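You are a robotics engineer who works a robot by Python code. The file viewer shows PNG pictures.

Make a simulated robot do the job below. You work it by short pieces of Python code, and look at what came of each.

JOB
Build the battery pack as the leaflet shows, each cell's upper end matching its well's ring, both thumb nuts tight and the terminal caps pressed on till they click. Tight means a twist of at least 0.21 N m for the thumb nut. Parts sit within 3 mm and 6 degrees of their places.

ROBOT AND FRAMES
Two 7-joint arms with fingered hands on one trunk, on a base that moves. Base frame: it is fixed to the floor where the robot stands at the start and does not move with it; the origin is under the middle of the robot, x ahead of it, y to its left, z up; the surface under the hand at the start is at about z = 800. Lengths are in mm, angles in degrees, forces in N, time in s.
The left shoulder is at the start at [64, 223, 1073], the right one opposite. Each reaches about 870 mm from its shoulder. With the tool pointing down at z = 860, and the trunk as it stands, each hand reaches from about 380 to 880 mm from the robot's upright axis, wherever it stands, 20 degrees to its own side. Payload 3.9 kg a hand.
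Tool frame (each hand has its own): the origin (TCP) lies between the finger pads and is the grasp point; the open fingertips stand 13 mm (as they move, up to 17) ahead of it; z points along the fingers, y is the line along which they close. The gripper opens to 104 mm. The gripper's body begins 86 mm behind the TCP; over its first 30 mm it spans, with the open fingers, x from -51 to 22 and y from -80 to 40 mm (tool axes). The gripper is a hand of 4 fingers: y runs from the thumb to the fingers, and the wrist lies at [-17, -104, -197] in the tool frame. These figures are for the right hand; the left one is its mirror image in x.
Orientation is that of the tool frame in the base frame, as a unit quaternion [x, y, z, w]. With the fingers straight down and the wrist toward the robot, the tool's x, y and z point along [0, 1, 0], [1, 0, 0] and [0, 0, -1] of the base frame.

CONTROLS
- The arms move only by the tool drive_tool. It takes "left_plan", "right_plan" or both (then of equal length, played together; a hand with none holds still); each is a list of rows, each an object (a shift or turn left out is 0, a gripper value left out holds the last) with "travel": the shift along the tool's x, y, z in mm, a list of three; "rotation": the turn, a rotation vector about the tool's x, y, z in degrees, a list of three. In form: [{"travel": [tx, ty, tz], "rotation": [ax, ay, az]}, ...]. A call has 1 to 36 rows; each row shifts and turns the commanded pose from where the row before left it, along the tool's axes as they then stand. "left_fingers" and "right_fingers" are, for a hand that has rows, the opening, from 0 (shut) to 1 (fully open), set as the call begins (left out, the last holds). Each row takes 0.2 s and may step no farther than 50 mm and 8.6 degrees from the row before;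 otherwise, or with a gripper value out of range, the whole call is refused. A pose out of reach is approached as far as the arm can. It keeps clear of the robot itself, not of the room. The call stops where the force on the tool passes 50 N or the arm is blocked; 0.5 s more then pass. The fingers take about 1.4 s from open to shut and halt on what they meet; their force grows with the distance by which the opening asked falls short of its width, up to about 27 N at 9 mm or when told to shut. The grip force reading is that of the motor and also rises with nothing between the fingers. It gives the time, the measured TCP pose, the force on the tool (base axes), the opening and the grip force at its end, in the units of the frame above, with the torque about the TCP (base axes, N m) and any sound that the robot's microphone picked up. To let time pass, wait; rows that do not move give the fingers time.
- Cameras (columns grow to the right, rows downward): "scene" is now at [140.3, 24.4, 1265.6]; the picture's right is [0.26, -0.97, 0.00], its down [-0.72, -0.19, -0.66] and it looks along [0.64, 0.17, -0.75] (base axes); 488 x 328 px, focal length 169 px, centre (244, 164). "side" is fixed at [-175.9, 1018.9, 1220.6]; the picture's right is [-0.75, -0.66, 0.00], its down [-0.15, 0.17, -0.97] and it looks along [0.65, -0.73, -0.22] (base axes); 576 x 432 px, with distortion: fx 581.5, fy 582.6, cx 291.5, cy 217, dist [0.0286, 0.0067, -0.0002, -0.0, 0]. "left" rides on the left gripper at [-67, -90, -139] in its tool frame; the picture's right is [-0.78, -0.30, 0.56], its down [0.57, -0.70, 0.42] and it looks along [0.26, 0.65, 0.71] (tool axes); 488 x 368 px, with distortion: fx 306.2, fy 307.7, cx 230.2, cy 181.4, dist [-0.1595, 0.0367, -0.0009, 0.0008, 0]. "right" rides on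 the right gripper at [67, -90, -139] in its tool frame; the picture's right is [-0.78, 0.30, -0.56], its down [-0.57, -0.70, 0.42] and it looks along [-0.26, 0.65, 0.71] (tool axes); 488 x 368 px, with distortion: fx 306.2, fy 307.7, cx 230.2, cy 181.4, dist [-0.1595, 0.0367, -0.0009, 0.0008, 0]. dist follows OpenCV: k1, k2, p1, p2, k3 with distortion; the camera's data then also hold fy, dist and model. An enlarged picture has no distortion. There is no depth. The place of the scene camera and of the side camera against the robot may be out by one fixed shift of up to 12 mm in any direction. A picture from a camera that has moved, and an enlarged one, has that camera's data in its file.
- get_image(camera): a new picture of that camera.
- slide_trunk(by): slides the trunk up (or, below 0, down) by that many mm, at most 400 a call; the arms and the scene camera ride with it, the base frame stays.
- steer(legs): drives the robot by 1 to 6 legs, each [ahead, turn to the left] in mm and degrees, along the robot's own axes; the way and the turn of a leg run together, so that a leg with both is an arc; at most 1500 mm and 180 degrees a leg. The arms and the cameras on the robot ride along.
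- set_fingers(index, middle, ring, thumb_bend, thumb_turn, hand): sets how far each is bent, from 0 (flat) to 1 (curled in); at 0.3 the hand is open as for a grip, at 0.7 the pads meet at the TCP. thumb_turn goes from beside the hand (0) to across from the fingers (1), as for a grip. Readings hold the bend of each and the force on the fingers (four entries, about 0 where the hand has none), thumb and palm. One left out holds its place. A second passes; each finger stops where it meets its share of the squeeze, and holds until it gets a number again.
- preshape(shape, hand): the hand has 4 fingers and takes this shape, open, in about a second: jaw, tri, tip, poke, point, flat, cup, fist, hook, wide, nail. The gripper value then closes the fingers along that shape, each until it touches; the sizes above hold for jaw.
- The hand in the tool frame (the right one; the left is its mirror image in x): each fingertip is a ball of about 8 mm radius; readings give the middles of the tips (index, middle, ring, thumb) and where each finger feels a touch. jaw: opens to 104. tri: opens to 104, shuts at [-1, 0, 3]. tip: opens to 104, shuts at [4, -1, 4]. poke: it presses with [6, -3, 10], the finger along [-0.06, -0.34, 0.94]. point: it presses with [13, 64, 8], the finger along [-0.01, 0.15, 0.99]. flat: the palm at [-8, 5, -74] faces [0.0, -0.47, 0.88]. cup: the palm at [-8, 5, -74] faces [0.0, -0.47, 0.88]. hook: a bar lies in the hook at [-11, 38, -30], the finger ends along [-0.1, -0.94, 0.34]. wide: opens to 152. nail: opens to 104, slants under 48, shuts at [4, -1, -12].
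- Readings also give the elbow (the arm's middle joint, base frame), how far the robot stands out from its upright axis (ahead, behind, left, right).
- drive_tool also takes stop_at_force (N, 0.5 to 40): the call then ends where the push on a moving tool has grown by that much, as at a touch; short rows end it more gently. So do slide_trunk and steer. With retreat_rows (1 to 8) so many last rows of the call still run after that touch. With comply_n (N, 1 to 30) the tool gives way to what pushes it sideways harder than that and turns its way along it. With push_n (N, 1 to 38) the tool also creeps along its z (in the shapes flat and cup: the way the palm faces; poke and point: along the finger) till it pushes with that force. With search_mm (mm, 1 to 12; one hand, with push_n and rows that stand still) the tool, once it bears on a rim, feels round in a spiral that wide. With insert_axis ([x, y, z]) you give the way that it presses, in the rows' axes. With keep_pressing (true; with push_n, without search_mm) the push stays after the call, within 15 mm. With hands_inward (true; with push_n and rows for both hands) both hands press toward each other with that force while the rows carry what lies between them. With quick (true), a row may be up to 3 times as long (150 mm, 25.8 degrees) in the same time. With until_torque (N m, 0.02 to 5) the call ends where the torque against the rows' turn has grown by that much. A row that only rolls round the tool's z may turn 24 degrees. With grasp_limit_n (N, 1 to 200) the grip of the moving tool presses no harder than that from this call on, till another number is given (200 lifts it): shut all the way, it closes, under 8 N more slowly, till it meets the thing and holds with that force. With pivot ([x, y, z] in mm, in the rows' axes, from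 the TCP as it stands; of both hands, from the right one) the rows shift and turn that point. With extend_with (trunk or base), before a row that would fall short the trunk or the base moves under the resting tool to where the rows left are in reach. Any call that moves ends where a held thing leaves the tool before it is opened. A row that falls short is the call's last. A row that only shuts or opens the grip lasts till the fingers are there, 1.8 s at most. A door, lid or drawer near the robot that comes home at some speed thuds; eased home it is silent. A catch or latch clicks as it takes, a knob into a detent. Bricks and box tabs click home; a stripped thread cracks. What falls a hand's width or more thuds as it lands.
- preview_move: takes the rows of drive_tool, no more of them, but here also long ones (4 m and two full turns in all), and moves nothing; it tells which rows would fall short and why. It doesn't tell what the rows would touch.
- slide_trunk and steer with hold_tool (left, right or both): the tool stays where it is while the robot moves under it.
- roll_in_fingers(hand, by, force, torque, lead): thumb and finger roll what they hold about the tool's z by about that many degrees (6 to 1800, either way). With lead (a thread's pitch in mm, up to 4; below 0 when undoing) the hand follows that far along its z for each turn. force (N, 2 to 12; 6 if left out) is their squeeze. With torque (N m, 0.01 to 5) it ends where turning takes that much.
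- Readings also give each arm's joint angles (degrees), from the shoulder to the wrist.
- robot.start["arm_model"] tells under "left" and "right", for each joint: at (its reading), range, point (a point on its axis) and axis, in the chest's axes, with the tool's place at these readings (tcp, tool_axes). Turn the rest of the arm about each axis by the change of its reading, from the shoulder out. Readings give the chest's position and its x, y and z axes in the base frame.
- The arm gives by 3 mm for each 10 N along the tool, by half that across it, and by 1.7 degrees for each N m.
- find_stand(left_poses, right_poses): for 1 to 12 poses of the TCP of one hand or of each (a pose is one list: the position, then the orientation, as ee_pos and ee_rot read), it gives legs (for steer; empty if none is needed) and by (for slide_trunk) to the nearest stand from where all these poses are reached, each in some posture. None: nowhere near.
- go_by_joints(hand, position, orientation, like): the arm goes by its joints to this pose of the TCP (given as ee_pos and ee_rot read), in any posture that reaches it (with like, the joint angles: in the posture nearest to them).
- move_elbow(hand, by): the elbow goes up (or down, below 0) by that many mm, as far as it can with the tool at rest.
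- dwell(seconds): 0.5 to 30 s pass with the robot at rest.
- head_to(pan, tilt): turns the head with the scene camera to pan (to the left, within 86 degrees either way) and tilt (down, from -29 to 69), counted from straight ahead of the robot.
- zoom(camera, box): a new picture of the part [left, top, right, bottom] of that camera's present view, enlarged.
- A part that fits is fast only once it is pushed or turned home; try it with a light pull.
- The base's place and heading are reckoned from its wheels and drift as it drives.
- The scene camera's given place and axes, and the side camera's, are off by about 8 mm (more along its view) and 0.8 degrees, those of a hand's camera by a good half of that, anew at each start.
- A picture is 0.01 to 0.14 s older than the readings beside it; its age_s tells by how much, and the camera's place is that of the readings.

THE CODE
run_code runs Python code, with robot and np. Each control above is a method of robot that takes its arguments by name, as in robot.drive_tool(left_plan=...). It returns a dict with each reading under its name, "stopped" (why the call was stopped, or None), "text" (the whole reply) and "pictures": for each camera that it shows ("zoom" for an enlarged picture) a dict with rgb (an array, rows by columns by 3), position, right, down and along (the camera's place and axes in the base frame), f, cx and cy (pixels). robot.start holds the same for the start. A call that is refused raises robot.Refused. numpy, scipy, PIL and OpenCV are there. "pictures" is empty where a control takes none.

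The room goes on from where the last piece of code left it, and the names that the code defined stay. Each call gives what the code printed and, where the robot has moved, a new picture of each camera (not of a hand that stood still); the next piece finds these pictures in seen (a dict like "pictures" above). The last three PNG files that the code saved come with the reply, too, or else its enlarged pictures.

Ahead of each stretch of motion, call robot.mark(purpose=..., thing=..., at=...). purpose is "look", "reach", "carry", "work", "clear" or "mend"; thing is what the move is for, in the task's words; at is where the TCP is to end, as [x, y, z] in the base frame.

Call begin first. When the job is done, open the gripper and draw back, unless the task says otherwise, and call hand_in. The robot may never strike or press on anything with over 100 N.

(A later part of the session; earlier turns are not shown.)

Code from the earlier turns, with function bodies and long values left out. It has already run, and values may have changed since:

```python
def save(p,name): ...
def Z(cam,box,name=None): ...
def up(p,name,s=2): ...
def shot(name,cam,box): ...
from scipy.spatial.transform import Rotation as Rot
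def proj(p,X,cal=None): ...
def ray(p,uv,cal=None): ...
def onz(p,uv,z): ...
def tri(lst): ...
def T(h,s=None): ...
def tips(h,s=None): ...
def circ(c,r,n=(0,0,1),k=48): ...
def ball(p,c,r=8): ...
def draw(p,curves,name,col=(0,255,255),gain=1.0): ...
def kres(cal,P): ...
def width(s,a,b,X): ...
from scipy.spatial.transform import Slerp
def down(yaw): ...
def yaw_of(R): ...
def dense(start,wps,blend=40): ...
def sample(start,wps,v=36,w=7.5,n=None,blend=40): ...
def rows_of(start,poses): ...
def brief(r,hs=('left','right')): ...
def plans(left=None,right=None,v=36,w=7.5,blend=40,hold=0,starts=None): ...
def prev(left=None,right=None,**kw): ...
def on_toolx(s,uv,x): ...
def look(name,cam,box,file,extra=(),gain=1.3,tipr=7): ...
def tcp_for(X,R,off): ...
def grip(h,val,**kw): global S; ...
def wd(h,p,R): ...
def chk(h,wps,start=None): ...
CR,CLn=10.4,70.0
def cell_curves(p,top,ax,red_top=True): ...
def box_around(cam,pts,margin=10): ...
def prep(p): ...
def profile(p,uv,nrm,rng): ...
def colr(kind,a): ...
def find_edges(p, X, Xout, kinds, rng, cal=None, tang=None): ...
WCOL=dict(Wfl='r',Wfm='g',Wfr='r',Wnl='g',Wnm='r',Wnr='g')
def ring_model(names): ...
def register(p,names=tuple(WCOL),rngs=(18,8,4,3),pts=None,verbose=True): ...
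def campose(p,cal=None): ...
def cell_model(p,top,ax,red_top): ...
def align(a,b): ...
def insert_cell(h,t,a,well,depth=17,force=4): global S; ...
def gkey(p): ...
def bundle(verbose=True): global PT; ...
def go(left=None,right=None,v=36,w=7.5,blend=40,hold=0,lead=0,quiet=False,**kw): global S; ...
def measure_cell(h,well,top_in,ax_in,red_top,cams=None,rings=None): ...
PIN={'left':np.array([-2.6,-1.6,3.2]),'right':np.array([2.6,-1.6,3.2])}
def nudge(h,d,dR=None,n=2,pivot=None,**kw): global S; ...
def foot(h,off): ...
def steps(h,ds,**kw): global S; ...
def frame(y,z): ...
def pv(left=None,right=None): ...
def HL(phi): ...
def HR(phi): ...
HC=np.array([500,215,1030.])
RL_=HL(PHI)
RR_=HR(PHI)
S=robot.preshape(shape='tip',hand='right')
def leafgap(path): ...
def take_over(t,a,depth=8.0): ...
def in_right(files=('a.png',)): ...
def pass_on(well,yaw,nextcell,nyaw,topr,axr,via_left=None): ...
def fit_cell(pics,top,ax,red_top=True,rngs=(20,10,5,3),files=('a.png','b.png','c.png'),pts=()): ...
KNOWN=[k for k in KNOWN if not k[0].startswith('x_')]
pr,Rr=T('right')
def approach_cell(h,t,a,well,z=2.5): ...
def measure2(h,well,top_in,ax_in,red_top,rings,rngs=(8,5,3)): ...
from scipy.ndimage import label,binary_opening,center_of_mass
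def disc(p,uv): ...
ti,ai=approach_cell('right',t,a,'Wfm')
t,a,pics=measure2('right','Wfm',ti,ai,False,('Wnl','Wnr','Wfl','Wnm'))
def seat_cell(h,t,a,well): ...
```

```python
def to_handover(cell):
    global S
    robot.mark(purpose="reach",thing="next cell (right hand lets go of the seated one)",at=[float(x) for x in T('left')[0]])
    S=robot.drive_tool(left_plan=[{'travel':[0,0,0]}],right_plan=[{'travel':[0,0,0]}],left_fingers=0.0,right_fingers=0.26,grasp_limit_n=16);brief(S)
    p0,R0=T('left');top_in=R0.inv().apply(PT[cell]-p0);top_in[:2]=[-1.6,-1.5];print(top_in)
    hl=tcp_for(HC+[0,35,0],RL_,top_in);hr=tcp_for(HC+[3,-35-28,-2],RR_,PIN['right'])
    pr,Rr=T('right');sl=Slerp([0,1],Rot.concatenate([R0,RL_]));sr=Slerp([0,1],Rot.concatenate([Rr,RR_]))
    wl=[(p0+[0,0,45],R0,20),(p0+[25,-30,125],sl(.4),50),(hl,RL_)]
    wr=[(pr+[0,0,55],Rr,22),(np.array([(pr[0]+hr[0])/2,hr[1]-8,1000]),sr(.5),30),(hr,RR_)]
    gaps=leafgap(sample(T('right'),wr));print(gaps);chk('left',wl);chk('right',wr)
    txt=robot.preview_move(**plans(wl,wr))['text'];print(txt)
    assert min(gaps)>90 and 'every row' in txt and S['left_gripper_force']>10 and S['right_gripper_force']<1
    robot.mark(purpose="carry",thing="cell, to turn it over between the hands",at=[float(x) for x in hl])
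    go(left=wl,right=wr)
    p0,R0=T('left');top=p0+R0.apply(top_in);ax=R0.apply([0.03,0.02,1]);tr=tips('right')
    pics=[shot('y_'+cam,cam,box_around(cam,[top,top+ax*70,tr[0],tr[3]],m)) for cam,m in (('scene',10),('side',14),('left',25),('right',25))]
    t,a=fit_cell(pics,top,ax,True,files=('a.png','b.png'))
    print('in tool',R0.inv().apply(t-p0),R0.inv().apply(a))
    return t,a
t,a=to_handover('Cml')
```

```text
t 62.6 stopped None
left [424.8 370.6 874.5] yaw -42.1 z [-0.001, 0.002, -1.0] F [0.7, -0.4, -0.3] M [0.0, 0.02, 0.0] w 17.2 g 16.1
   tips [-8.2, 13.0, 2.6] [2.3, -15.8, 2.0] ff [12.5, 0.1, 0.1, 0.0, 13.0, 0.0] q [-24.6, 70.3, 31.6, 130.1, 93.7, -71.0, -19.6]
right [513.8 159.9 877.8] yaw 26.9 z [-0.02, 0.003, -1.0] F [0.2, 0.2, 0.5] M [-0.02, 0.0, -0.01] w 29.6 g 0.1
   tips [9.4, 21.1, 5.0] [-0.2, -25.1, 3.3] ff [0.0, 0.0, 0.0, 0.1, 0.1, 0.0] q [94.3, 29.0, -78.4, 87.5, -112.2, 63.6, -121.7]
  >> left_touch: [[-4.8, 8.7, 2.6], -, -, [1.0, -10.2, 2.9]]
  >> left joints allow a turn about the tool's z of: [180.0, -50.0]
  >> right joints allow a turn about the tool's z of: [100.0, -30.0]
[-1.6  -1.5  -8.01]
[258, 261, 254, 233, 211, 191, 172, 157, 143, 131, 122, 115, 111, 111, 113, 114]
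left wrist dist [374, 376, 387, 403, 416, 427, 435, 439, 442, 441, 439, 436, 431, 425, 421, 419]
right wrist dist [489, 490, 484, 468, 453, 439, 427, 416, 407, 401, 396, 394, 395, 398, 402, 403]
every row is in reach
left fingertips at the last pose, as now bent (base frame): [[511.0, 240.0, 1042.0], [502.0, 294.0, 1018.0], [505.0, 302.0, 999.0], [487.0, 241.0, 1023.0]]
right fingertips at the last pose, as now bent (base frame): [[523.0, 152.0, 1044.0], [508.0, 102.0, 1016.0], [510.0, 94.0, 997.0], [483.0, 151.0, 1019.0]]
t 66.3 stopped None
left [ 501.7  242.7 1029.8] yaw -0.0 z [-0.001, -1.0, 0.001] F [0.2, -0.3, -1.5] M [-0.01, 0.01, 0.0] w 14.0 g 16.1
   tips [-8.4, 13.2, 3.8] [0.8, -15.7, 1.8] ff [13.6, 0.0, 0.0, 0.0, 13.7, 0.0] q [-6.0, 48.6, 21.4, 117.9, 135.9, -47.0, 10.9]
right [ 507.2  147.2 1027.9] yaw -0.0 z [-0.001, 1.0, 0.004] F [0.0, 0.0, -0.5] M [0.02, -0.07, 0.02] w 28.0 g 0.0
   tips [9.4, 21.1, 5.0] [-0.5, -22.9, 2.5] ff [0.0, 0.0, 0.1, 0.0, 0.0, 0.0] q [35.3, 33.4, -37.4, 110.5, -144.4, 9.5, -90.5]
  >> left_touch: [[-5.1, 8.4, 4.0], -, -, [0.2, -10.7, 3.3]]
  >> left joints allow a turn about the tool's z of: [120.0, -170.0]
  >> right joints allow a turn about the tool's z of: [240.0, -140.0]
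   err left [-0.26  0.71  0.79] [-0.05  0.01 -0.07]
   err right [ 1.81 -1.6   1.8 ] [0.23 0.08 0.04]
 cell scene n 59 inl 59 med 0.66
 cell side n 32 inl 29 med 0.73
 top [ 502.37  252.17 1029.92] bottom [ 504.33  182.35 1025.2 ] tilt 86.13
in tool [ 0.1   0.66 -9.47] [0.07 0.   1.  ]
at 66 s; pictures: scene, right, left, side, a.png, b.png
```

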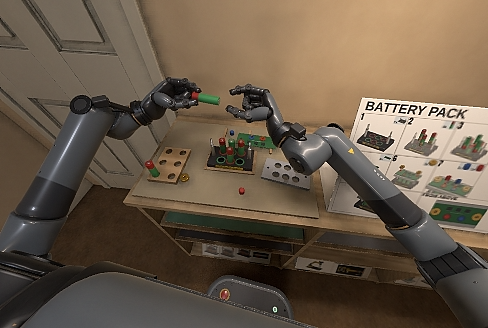

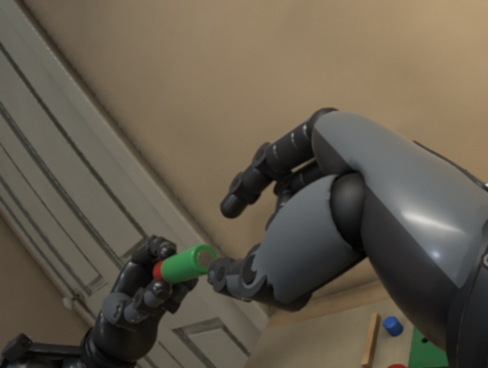

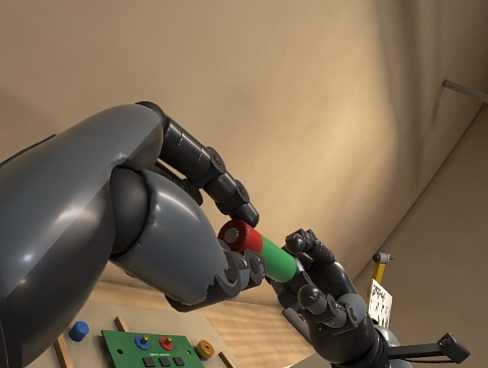

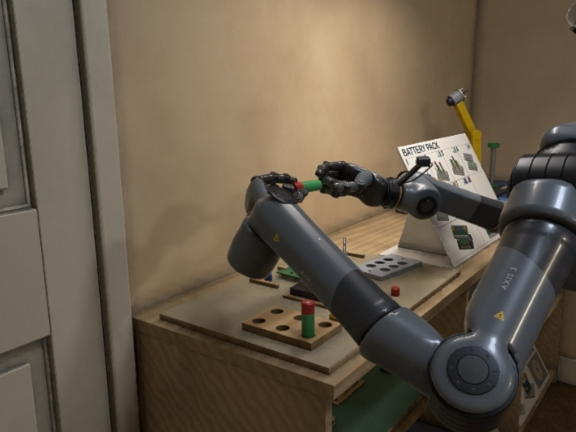

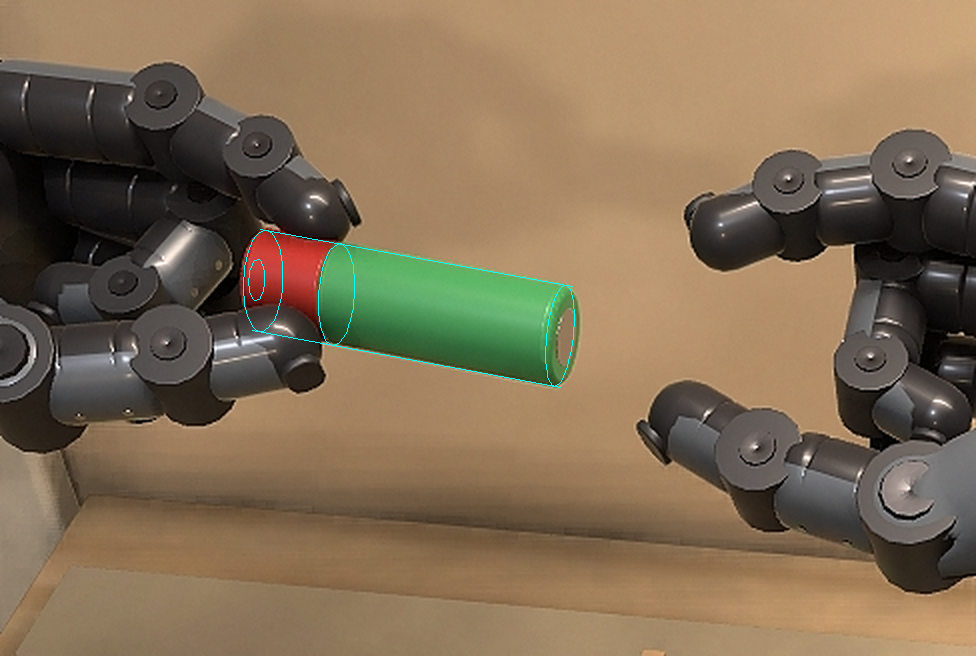

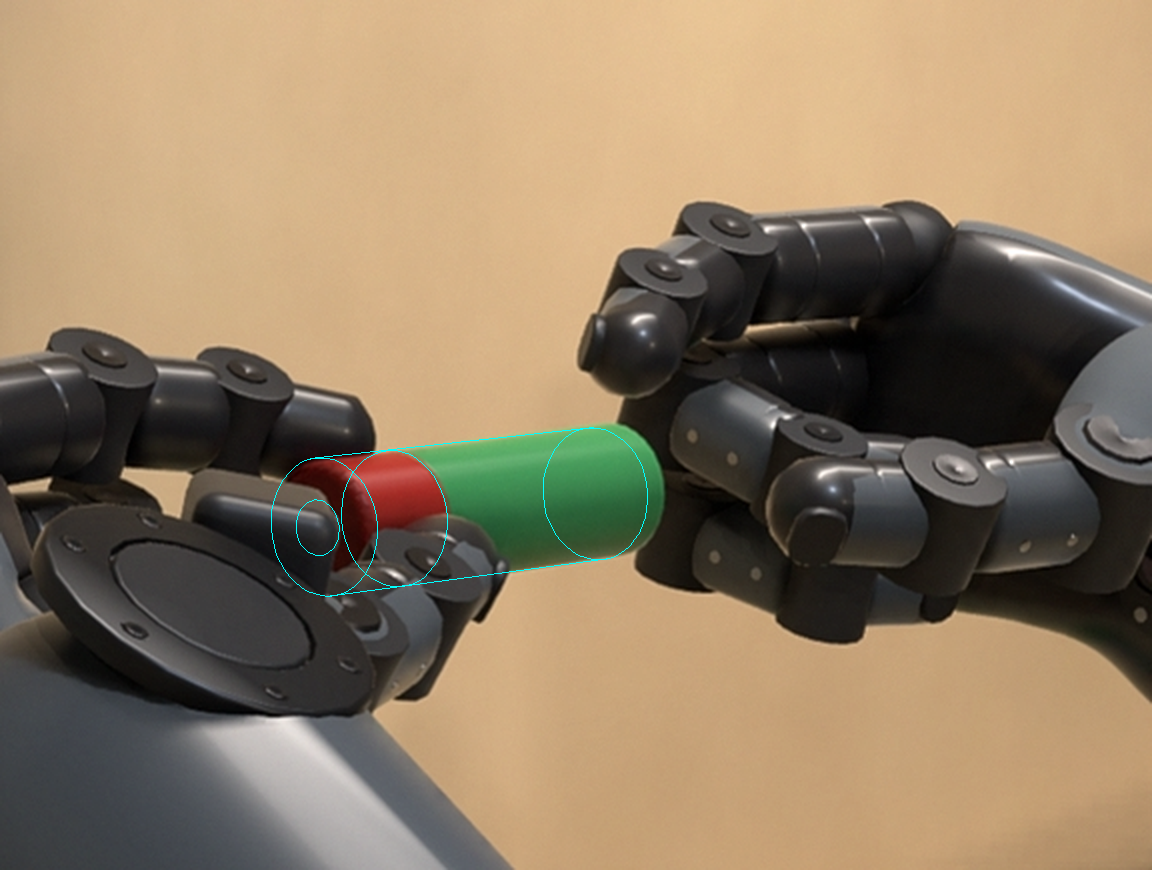

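```python
PIN['right']=np.array([2.3,-2.3,3.2])
def take_over(t,a,depth=6.0):
    end=t+a*CLn;pr,Rr=T('right');R=align(Rr.apply([0,0,1]),-a)*Rr
    g=tcp_for(end-a*depth,R,PIN['right'])
    wps=[(g+a*20,R,8),(g,R)]
    robot.mark(purpose="reach",thing="the cell's green end",at=[float(x) for x in g])
    go(right=wps,v=14,right_fingers=0.37)
    pr,Rr=T('right');e=Rr.inv().apply(end-a*depth-pr)-PIN['right'];print('pinch error (tool)',e)
    return e
e=take_over(t,a)
ok=abs(e[0])<1.8 and abs(e[1])<2 and abs(e[2])<2.5
if ok:
    grip('right',0.0,grasp_limit_n=16)
look('x2','scene',[170,70,270,135],'a.png',gain=1.5);
```

```text
t 67.6 stopped None
right [ 507.6  184.3 1024.2] yaw 0.1 z [-0.026, 0.997, 0.066] F [0.5, -0.8, -0.3] M [0.03, -0.02, 0.02] w 38.3 g 0.2
   tips [9.0, 26.4, 4.2] [-0.2, -27.7, 2.5] ff [0.0, 0.1, 0.1, 0.0, 0.1, 0.0] q [36.1, 25.4, -39.7, 103.4, -141.9, 4.7, -97.0]
  >> left_touch: [[-4.8, 9.1, 4.3], -, -, [0.3, -9.6, 3.4]]
  >> right joints allow a turn about the tool's z of: [200.0, -140.0]
   err right [ 0.41 -1.02  0.18] [-0.05 -0.35 -0.14]
pinch error (tool) [-0.08 -0.43  1.01]
t 69.6 stopped stopped in row 1 (left hand): the held thing left the tool; the commanded pose is now the measured one
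right [ 507.4  184.3 1023.9] yaw 0.1 z [-0.026, 0.997, 0.066] F [-0.8, -0.2, -0.4] M [-0.03, -0.01, 0.0] w 15.0 g 15.9
   tips [8.1, 9.5, 3.0] [-1.5, -16.9, 1.6] ff [13.7, 0.0, 0.1, 0.1, 14.1, 0.0] q [36.1, 25.3, -39.8, 103.4, -142.0, 4.6, -96.9]
  >> right_touch: [[6.6, 7.6, 2.8], -, -, [-1.7, -12.4, 2.1]]
  >> right joints allow a turn about the tool's z of: [210.0, -140.0]
  >> stopped in row 1 (left hand): the held thing left the tool; the commanded pose is now the measured one
x2 {'Bfl': (673, 623), 'Tb': (799, 646), 'capB': (606, 608), 'G1': (598, 639)}
at 70 s; pictures: scene, right, left, side, a.png
```

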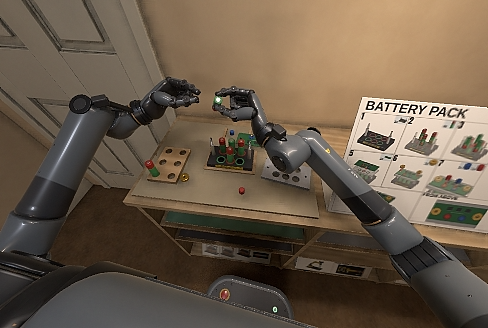

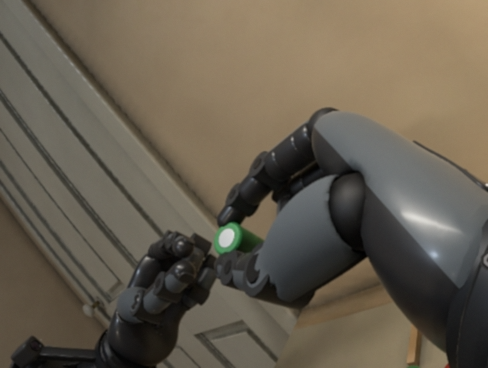

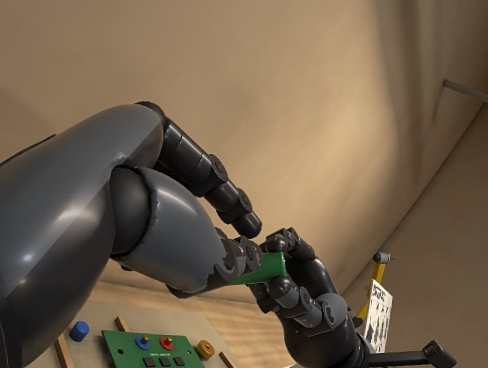

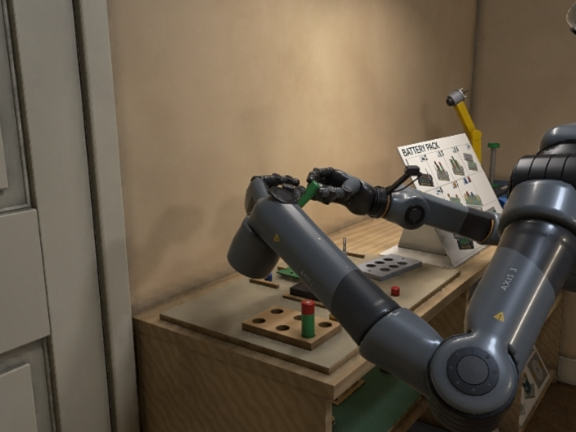

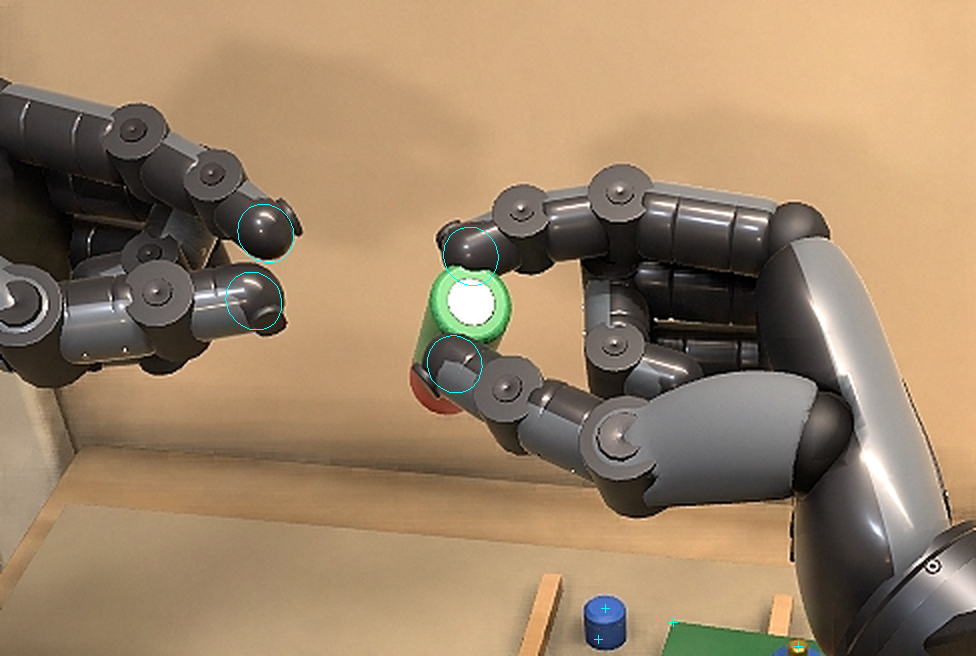

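```python
brief(S)
pr,Rr=T('right');ax=Rr.apply([-0.93,0.2,0.3]);ax/=np.linalg.norm(ax);top=pr+Rr.apply([2.4,-2.4,2.5])-ax*6
pics=[shot('z_'+cam,cam,box_around(cam,[top,top+ax*70],m)) for cam,m in (('side',14),('right',35),('left',35),('scene',12))]
for p,f in zip(pics,('a.png','b.png','c.png')): draw(p,cell_curves(p,top,ax),f,gain=1.6)
print([proj(p,top) for p in pics])
```

```text
t 69.6 stopped stopped in row 1 (left hand): the held thing left the tool; the commanded pose is now the measured one
left [ 501.6  242.9 1029.9] yaw -0.0 z [0.0, -1.0, -0.002] F [-0.5, 0.5, -0.3] M [-0.02, 0.01, 0.02] w 0.0 g 3.1
   tips [-6.7, 6.5, 3.6] [0.0, -9.6, 3.2] ff [0.0, 0.1, 0.1, 0.0, 0.0, 0.1] q [-6.0, 48.7, 21.5, 118.0, 135.9, -46.9, 11.0]
right [ 507.4  184.3 1023.9] yaw 0.1 z [-0.026, 0.997, 0.066] F [-0.8, -0.2, -0.4] M [-0.03, -0.01, 0.0] w 15.0 g 15.9
   tips [8.1, 9.5, 3.0] [-1.5, -16.9, 1.6] ff [13.7, 0.0, 0.1, 0.1, 14.1, 0.0] q [36.1, 25.3, -39.8, 103.4, -142.0, 4.6, -96.9]
  >> right_touch: [[6.6, 7.6, 2.8], -, -, [-1.7, -12.4, 2.1]]
  >> right joints allow a turn about the tool's z of: [210.0, -140.0]
  >> stopped in row 1 (left hand): the held thing left the tool; the commanded pose is now the measured one
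[array([714.63, 264.08]), array([283.21, 237.29]), array([750.11, 308.79]), array([503.17, 269.47])]
at 70 s; pictures: a.png, b.png, c.png
```

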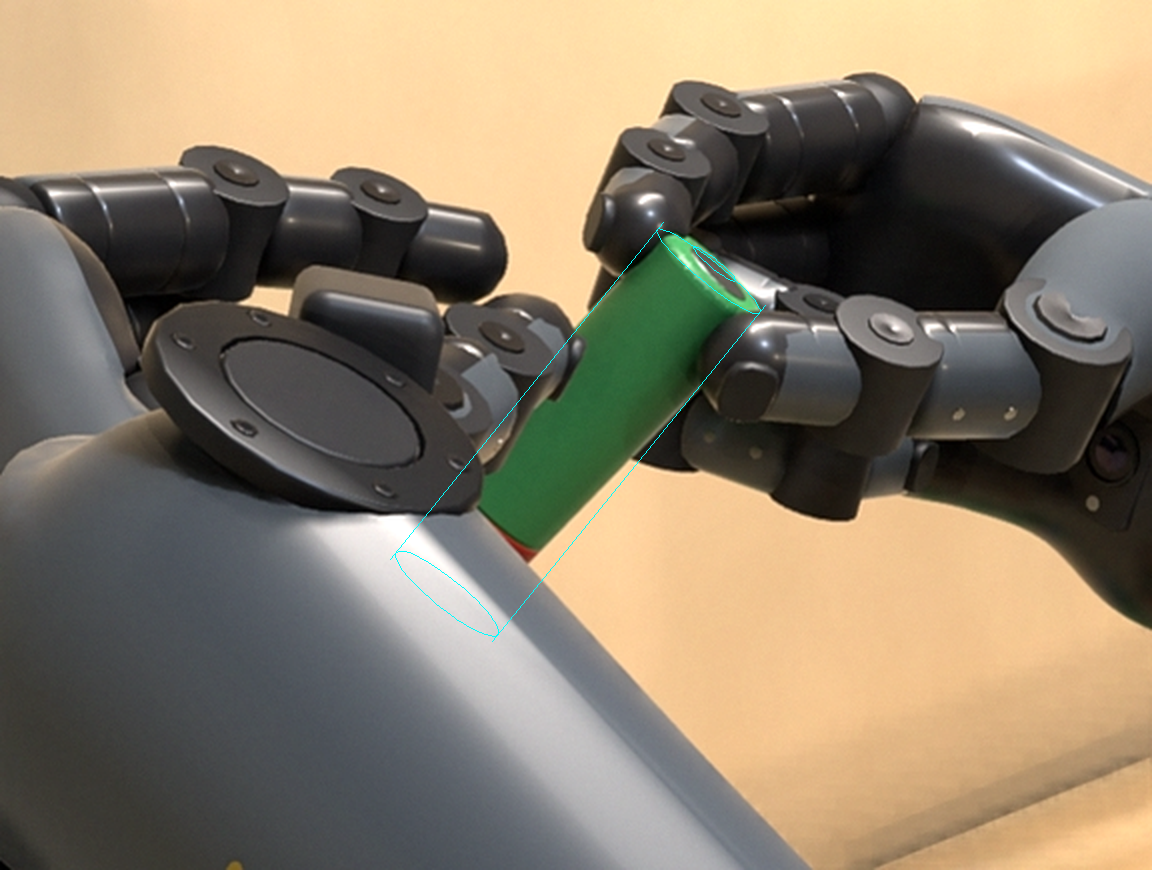

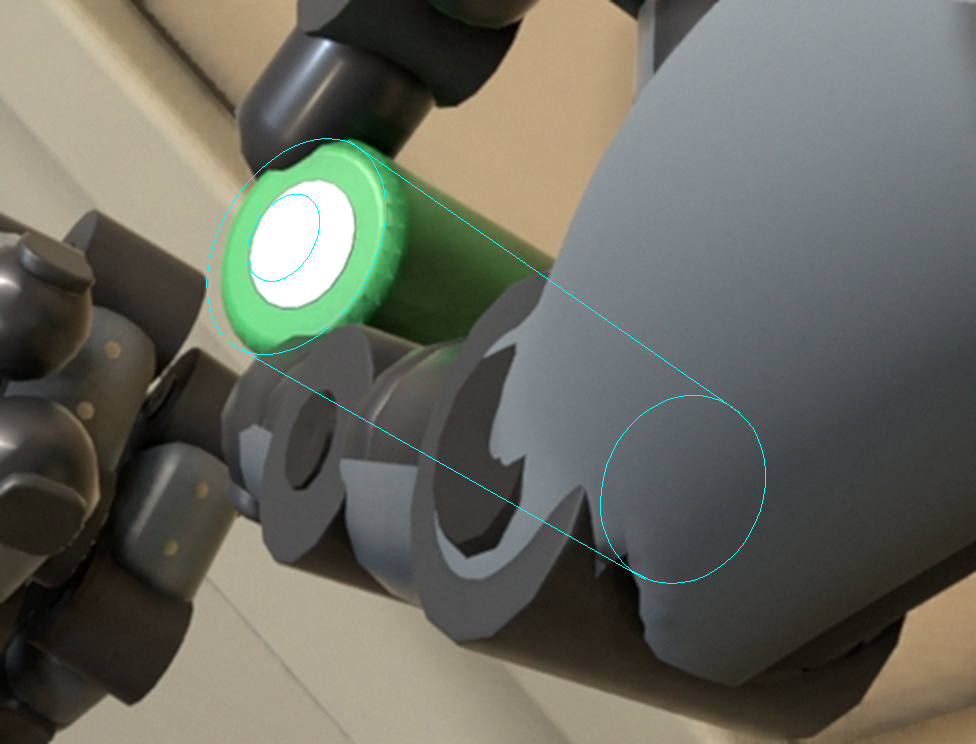

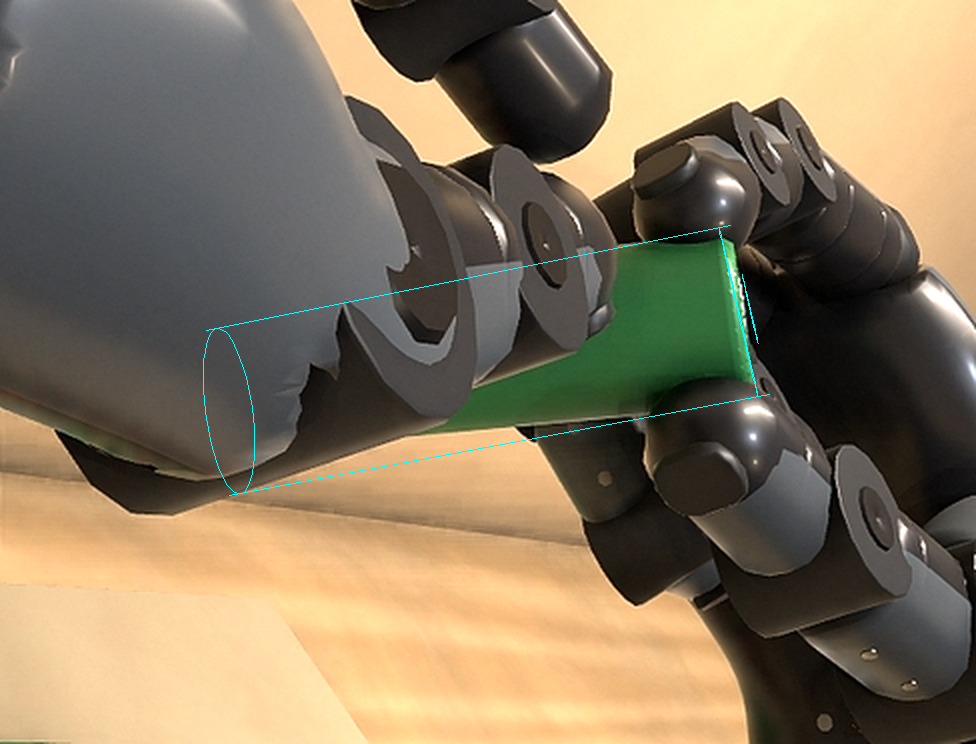

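```python
t,a=fit_cell(pics,top,ax,False,rngs=(14,8,4,3),files=('a.png','b.png','c.png'),pts=[(1,'top',(302,244)),(0,'top',(716,272))])
draw(pics[3],cell_curves(pics[3],t,a),'b.png',gain=1.5)
print('axis',a,'in right tool',Rr.inv().apply(t-pr),Rr.inv().apply(a))
for c in ([6.6,7.6,2.8],[-1.7,-12.4,2.1]):
    x=pr+Rr.apply(c)-t;print('contact depth',x@a,'radial',x-a*(x@a))
```

```text
cell side n 17 inl 9 med 1.58
 cell right n 1 inl 0 med 2.4
 cell left n 1 inl 1 med 1.28
 manual [ 0.   -0.45 -0.77  0.14  1.33]
 top [ 501.67  183.53 1028.67] bottom [530.51 211.61 971.41] tilt 35.1
axis [ 0.41  0.4  -0.82] in right tool [ 6.5  -3.72 -0.3 ] [-0.94  0.1   0.34]
contact depth 2.118933093457362 radial [9.63 2.25 5.96]
contact depth 7.588476344049184 radial [-8.49 -0.08 -4.32]
at 70 s; pictures: a.png, c.png, b.png
```

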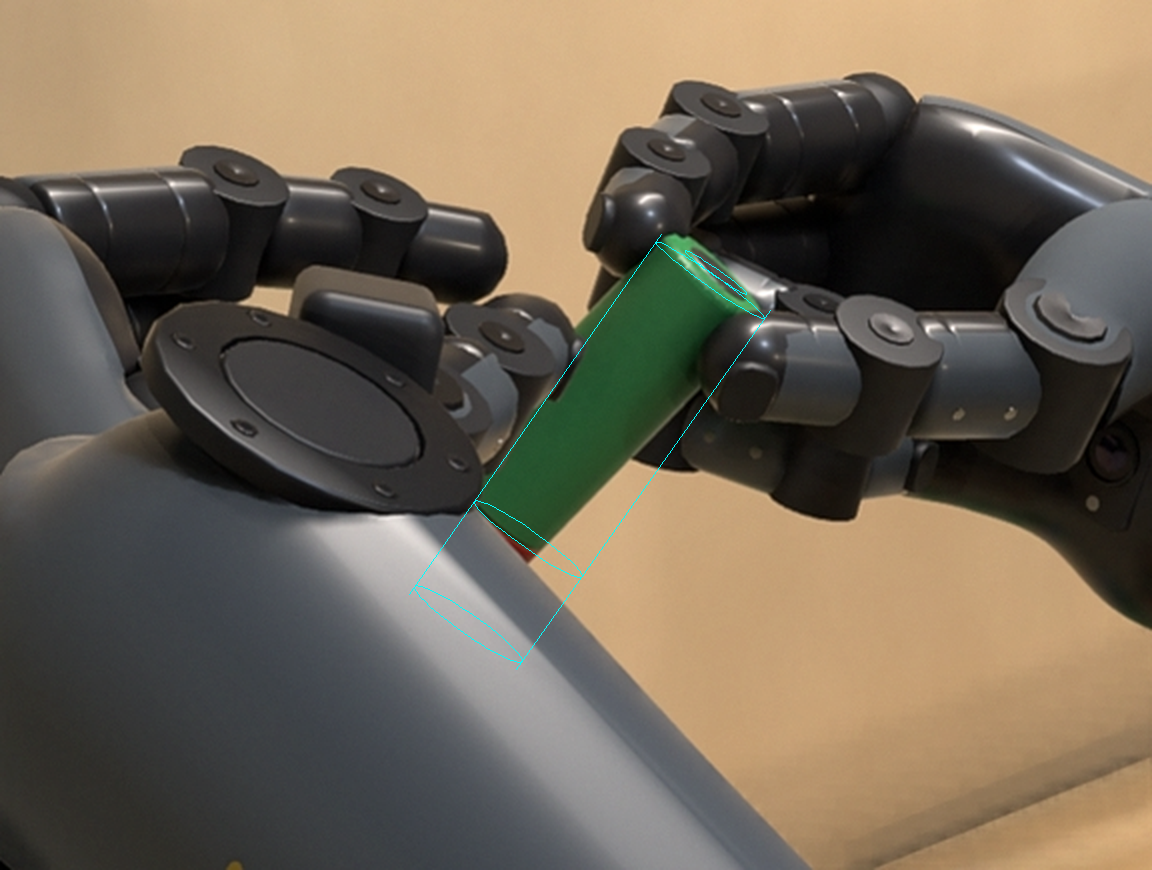

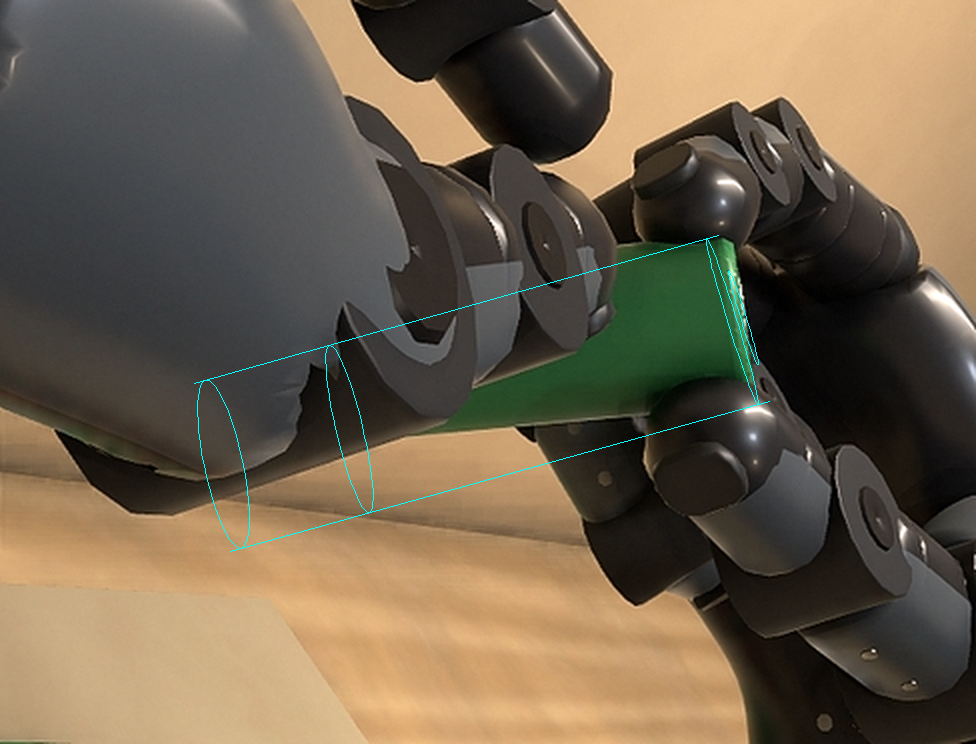

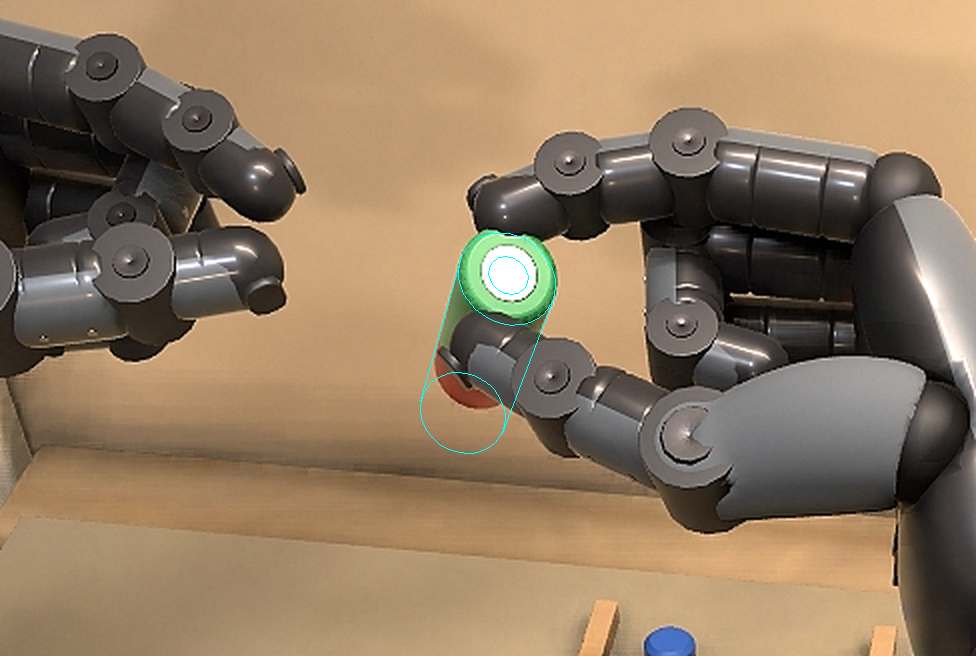

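```python
man=[(1,'top',(302,244)),(0,'top',(716,272)),(3,'top',(510,272)),(0,'sil',(610,292)),(0,'sil',(585,322)),(0,'sil',(660,428)),(0,'sil',(550,538)),(1,'sil',(450,203)),(1,'sil',(540,258)),(2,'sil',(640,243)),(2,'sil',(470,428)),(2,'sil',(620,417)),(3,'sil',(452,295)),(3,'sil',(436,358))]
ax=Rr.apply([-0.92,0.3,0.25]);ax/=np.linalg.norm(ax)
t,a=fit_cell(pics,t,ax,False,rngs=(2,),files=('a.png','b.png','c.png'),pts=man)
draw(pics[3],cell_curves(pics[3],t,a),'b.png',gain=1.5)
print('axis',a,'in right tool',Rr.inv().apply(t-pr),Rr.inv().apply(a))
for c in ([6.6,7.6,2.8],[-1.7,-12.4,2.1]):
    x=pr+Rr.apply(c)-t;print('contact depth',x@a,'radial',x-a*(x@a))
pl,Rl=T('left');print('in left tool',Rl.inv().apply(t-pl),Rl.inv().apply(a))
```

```text
cell side n 15 inl 10 med 1.67
 cell right n 1 inl 1 med 0.5
 cell left n 4 inl 2 med 2.47
 manual [ 0.   -1.17 -1.31  1.72  0.6  -3.77 10.58 -4.85 -9.89  1.96 -4.42 -5.97 -6.51  1.69 -7.5  -1.17 -1.21 -2.68]
 top [ 501.62  183.47 1028.71] bottom [540.8  210.73 977.51] tilt 43.0
axis [ 0.56  0.39 -0.73] in right tool [ 6.56 -3.76 -0.36] [-0.91  0.27  0.33]
contact depth 4.08222780846943 radial [8.27 1.58 7.17]
contact depth 5.929581903808838 radial [-8.63  0.72 -6.22]
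in left tool [ 1.01 -0.37 59.44] [ 0.88  0.28 -0.39]
at 70 s; pictures: a.png, c.png, b.png
```

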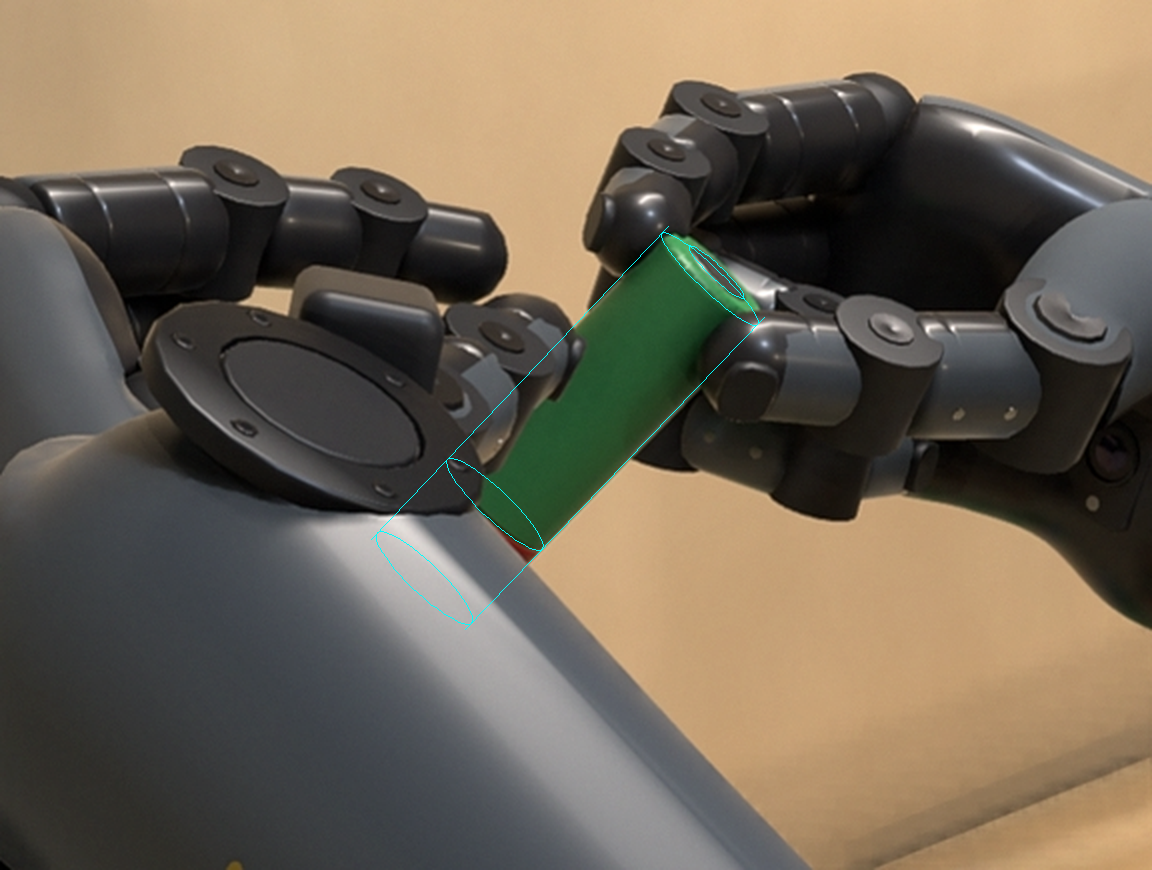

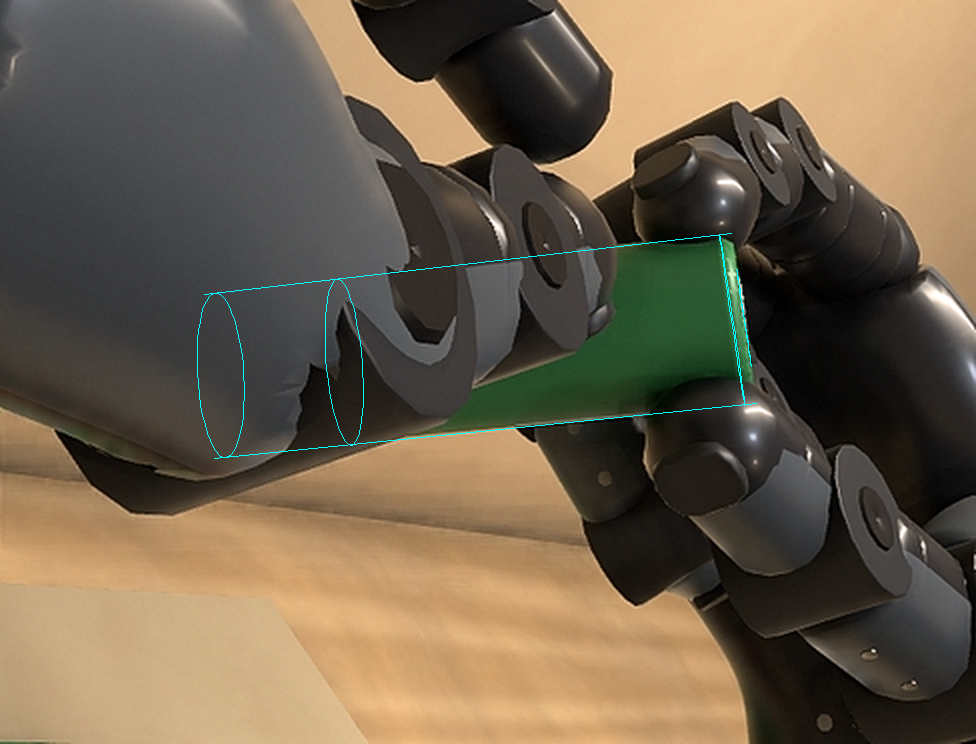

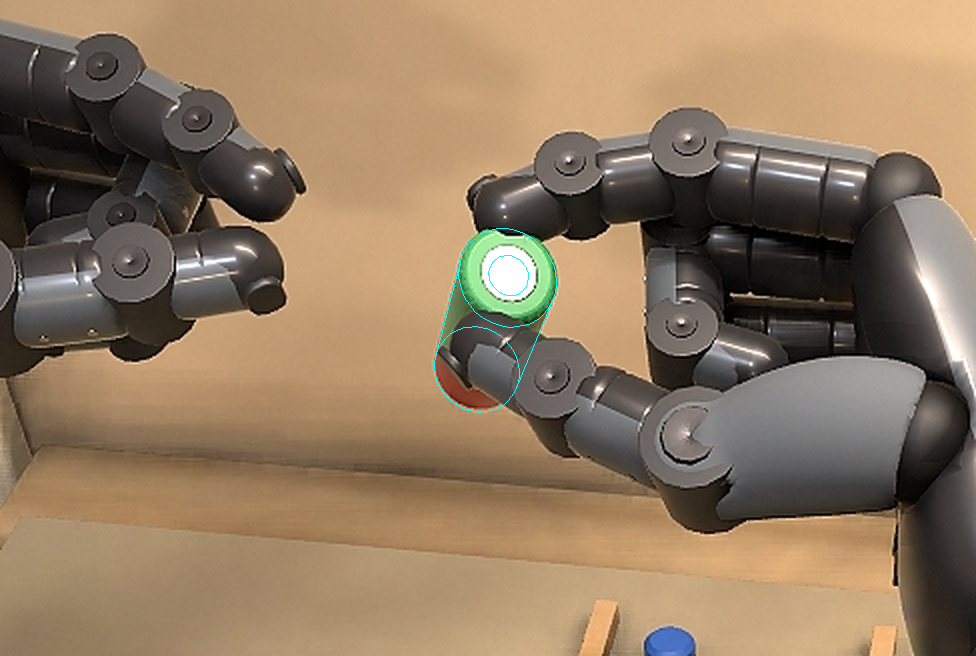

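```python
robot.mark(purpose="mend",thing="fifth cell, swung in the right pinch",at=[float(x) for x in t+a*40])
S=robot.preshape(shape='tri',hand='left');brief(S);print(S['left_fingertips'])
pl,Rl=T('left');R=align(Rl.apply([1,0,0]),a)*Rl
g=tcp_for(t+a*40,R,[1,-1.5,2.0]);zz=R.apply([0,0,1])
wps=[(g-zz*30,R,10),(g,R)]
print(robot.preview_move(**plans(left=wps,v=14))['text'])
for q,Rq in sample(T('left'),wps,v=14): print(Rq.inv().apply(t+a*40-q),Rq.inv().apply(t+a*70-q),Rq.inv().apply(tips('right')[[0,3]]-q).round().tolist())
look('x2','scene',[170,70,270,135],'a.png',gain=1.5,extra=cell_curves(pics[3],t,a));
```

```text
t 70.5 stopped None
left [ 501.6  242.9 1029.8] yaw -0.0 z [0.0, -1.0, -0.002] F [0.1, -0.1, 0.1] M [0.06, -0.02, -0.02] w 93.0 g 0.0
   tips [-12.2, 52.7, 4.6] [-0.7, -56.0, 1.5] ff [0.0, 0.0, 0.1, 0.1, 0.1, 0.0] q [-6.0, 48.7, 21.5, 118.0, 135.9, -46.9, 11.0]
right [ 507.4  184.4 1023.9] yaw 0.1 z [-0.026, 0.997, 0.066] F [-0.5, -0.7, 0.9] M [-0.01, 0.0, -0.01] w 14.3 g 16.1
   tips [8.1, 9.5, 3.0] [-1.5, -16.9, 1.6] ff [13.3, 0.0, 0.0, 0.0, 13.7, 0.1] q [36.1, 25.3, -39.8, 103.4, -142.0, 4.6, -96.9]
  >> right_touch: [[7.2, 7.0, 3.6], -, -, [0.1, -12.4, 1.9]]
[[-12.2, 52.7, 4.6], [11.7, 57.3, 4.3], [29.8, -7.1, -53.5], [-0.7, -56.0, 1.5]]
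every row is in reach
left fingertips at the last pose, as now bent (base frame): [[565.0, 191.0, 1043.0], [580.0, 199.0, 1027.0], [526.0, 263.0, 994.0], [477.0, 204.0, 966.0]]
[33.7   9.39 43.85] [60.53 17.15 32.91] [[-4.0, 12.0, 55.0], [6.0, -14.0, 56.0]]
[26.47  5.97 43.03] [54.47 12.2  34.24] [[-11.0, 11.0, 51.0], [-4.0, -16.0, 53.0]]
[17.02  2.38 40.55] [46.16  6.49 34.76] [[-21.0, 10.0, 45.0], [-16.0, -17.0, 47.0]]
[ 8.24 -0.07 36.47] [38.06  1.84 33.77] [[-29.0, 11.0, 37.0], [-26.0, -17.0, 40.0]]
[ 1.85 -1.28 29.37] [31.85 -1.28 29.37] [[-35.0, 12.0, 26.0], [-34.0, -16.0, 29.0]]
[ 1.   -1.5  15.72] [31.   -1.5  15.72] [[-36.0, 12.0, 13.0], [-35.0, -16.0, 16.0]]
[ 1.   -1.5   5.43] [31.   -1.5   5.43] [[-36.0, 12.0, 2.0], [-35.0, -16.0, 5.0]]
[ 1.  -1.5  2. ] [31.  -1.5  2. ] [[-36.0, 12.0, -1.0], [-35.0, -16.0, 2.0]]
x2 {'Bfl': (674, 622), 'Tb': (799, 646), 'capB': (606, 608), 'G1': (599, 639)}
at 72 s; pictures: scene, left, side, a.png
```

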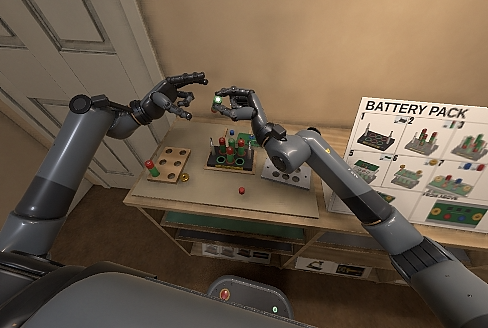

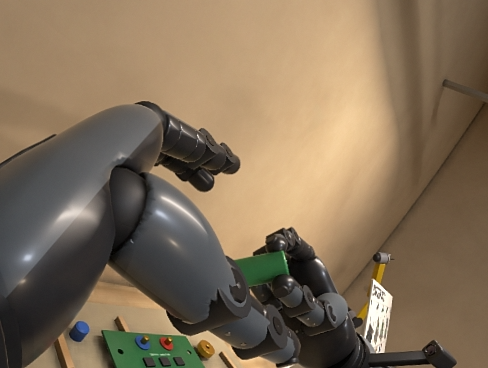

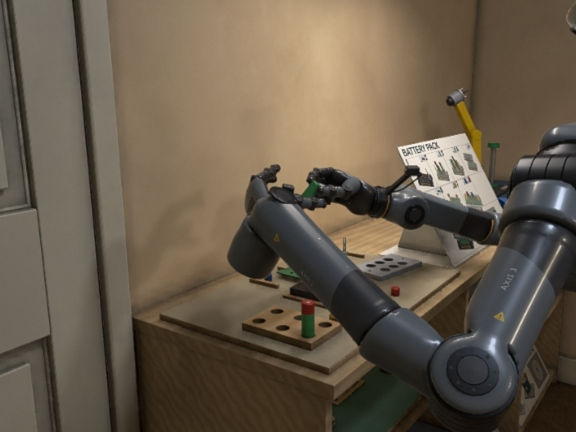

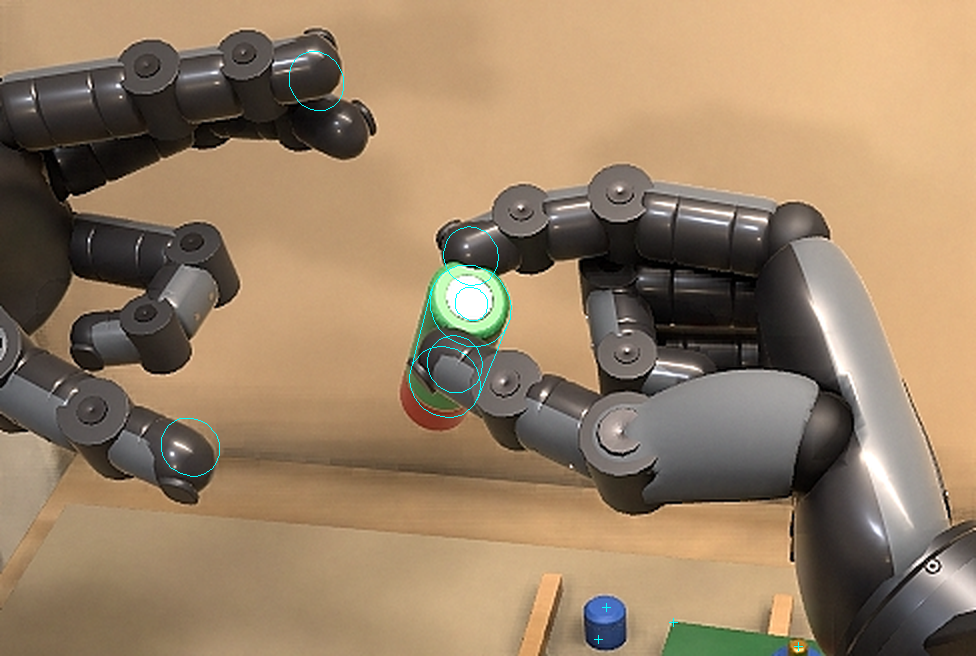

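```python
bx={'side':[262,160,358,232],'left':[215,205,335,295],'scene':[180,75,261,130],'right':[195,195,315,285]}
pics=[shot('z_'+c,c,bx[c]) for c in ('side','left','scene','right')]
for p,f in zip(pics,('a.png','b.png','c.png')): draw(p,cell_curves(p,t,a),f,gain=1.6)
print([proj(p,t) for p in pics],disc(pics[3],proj(pics[3],t)))
```

```text
[array([664.68, 289.02]), array([555.19, 483.02]), array([461.87, 298.67]), array([253.85, 345.32])] [239.72 337.96]
at 75 s; pictures: a.png, b.png, c.png
```

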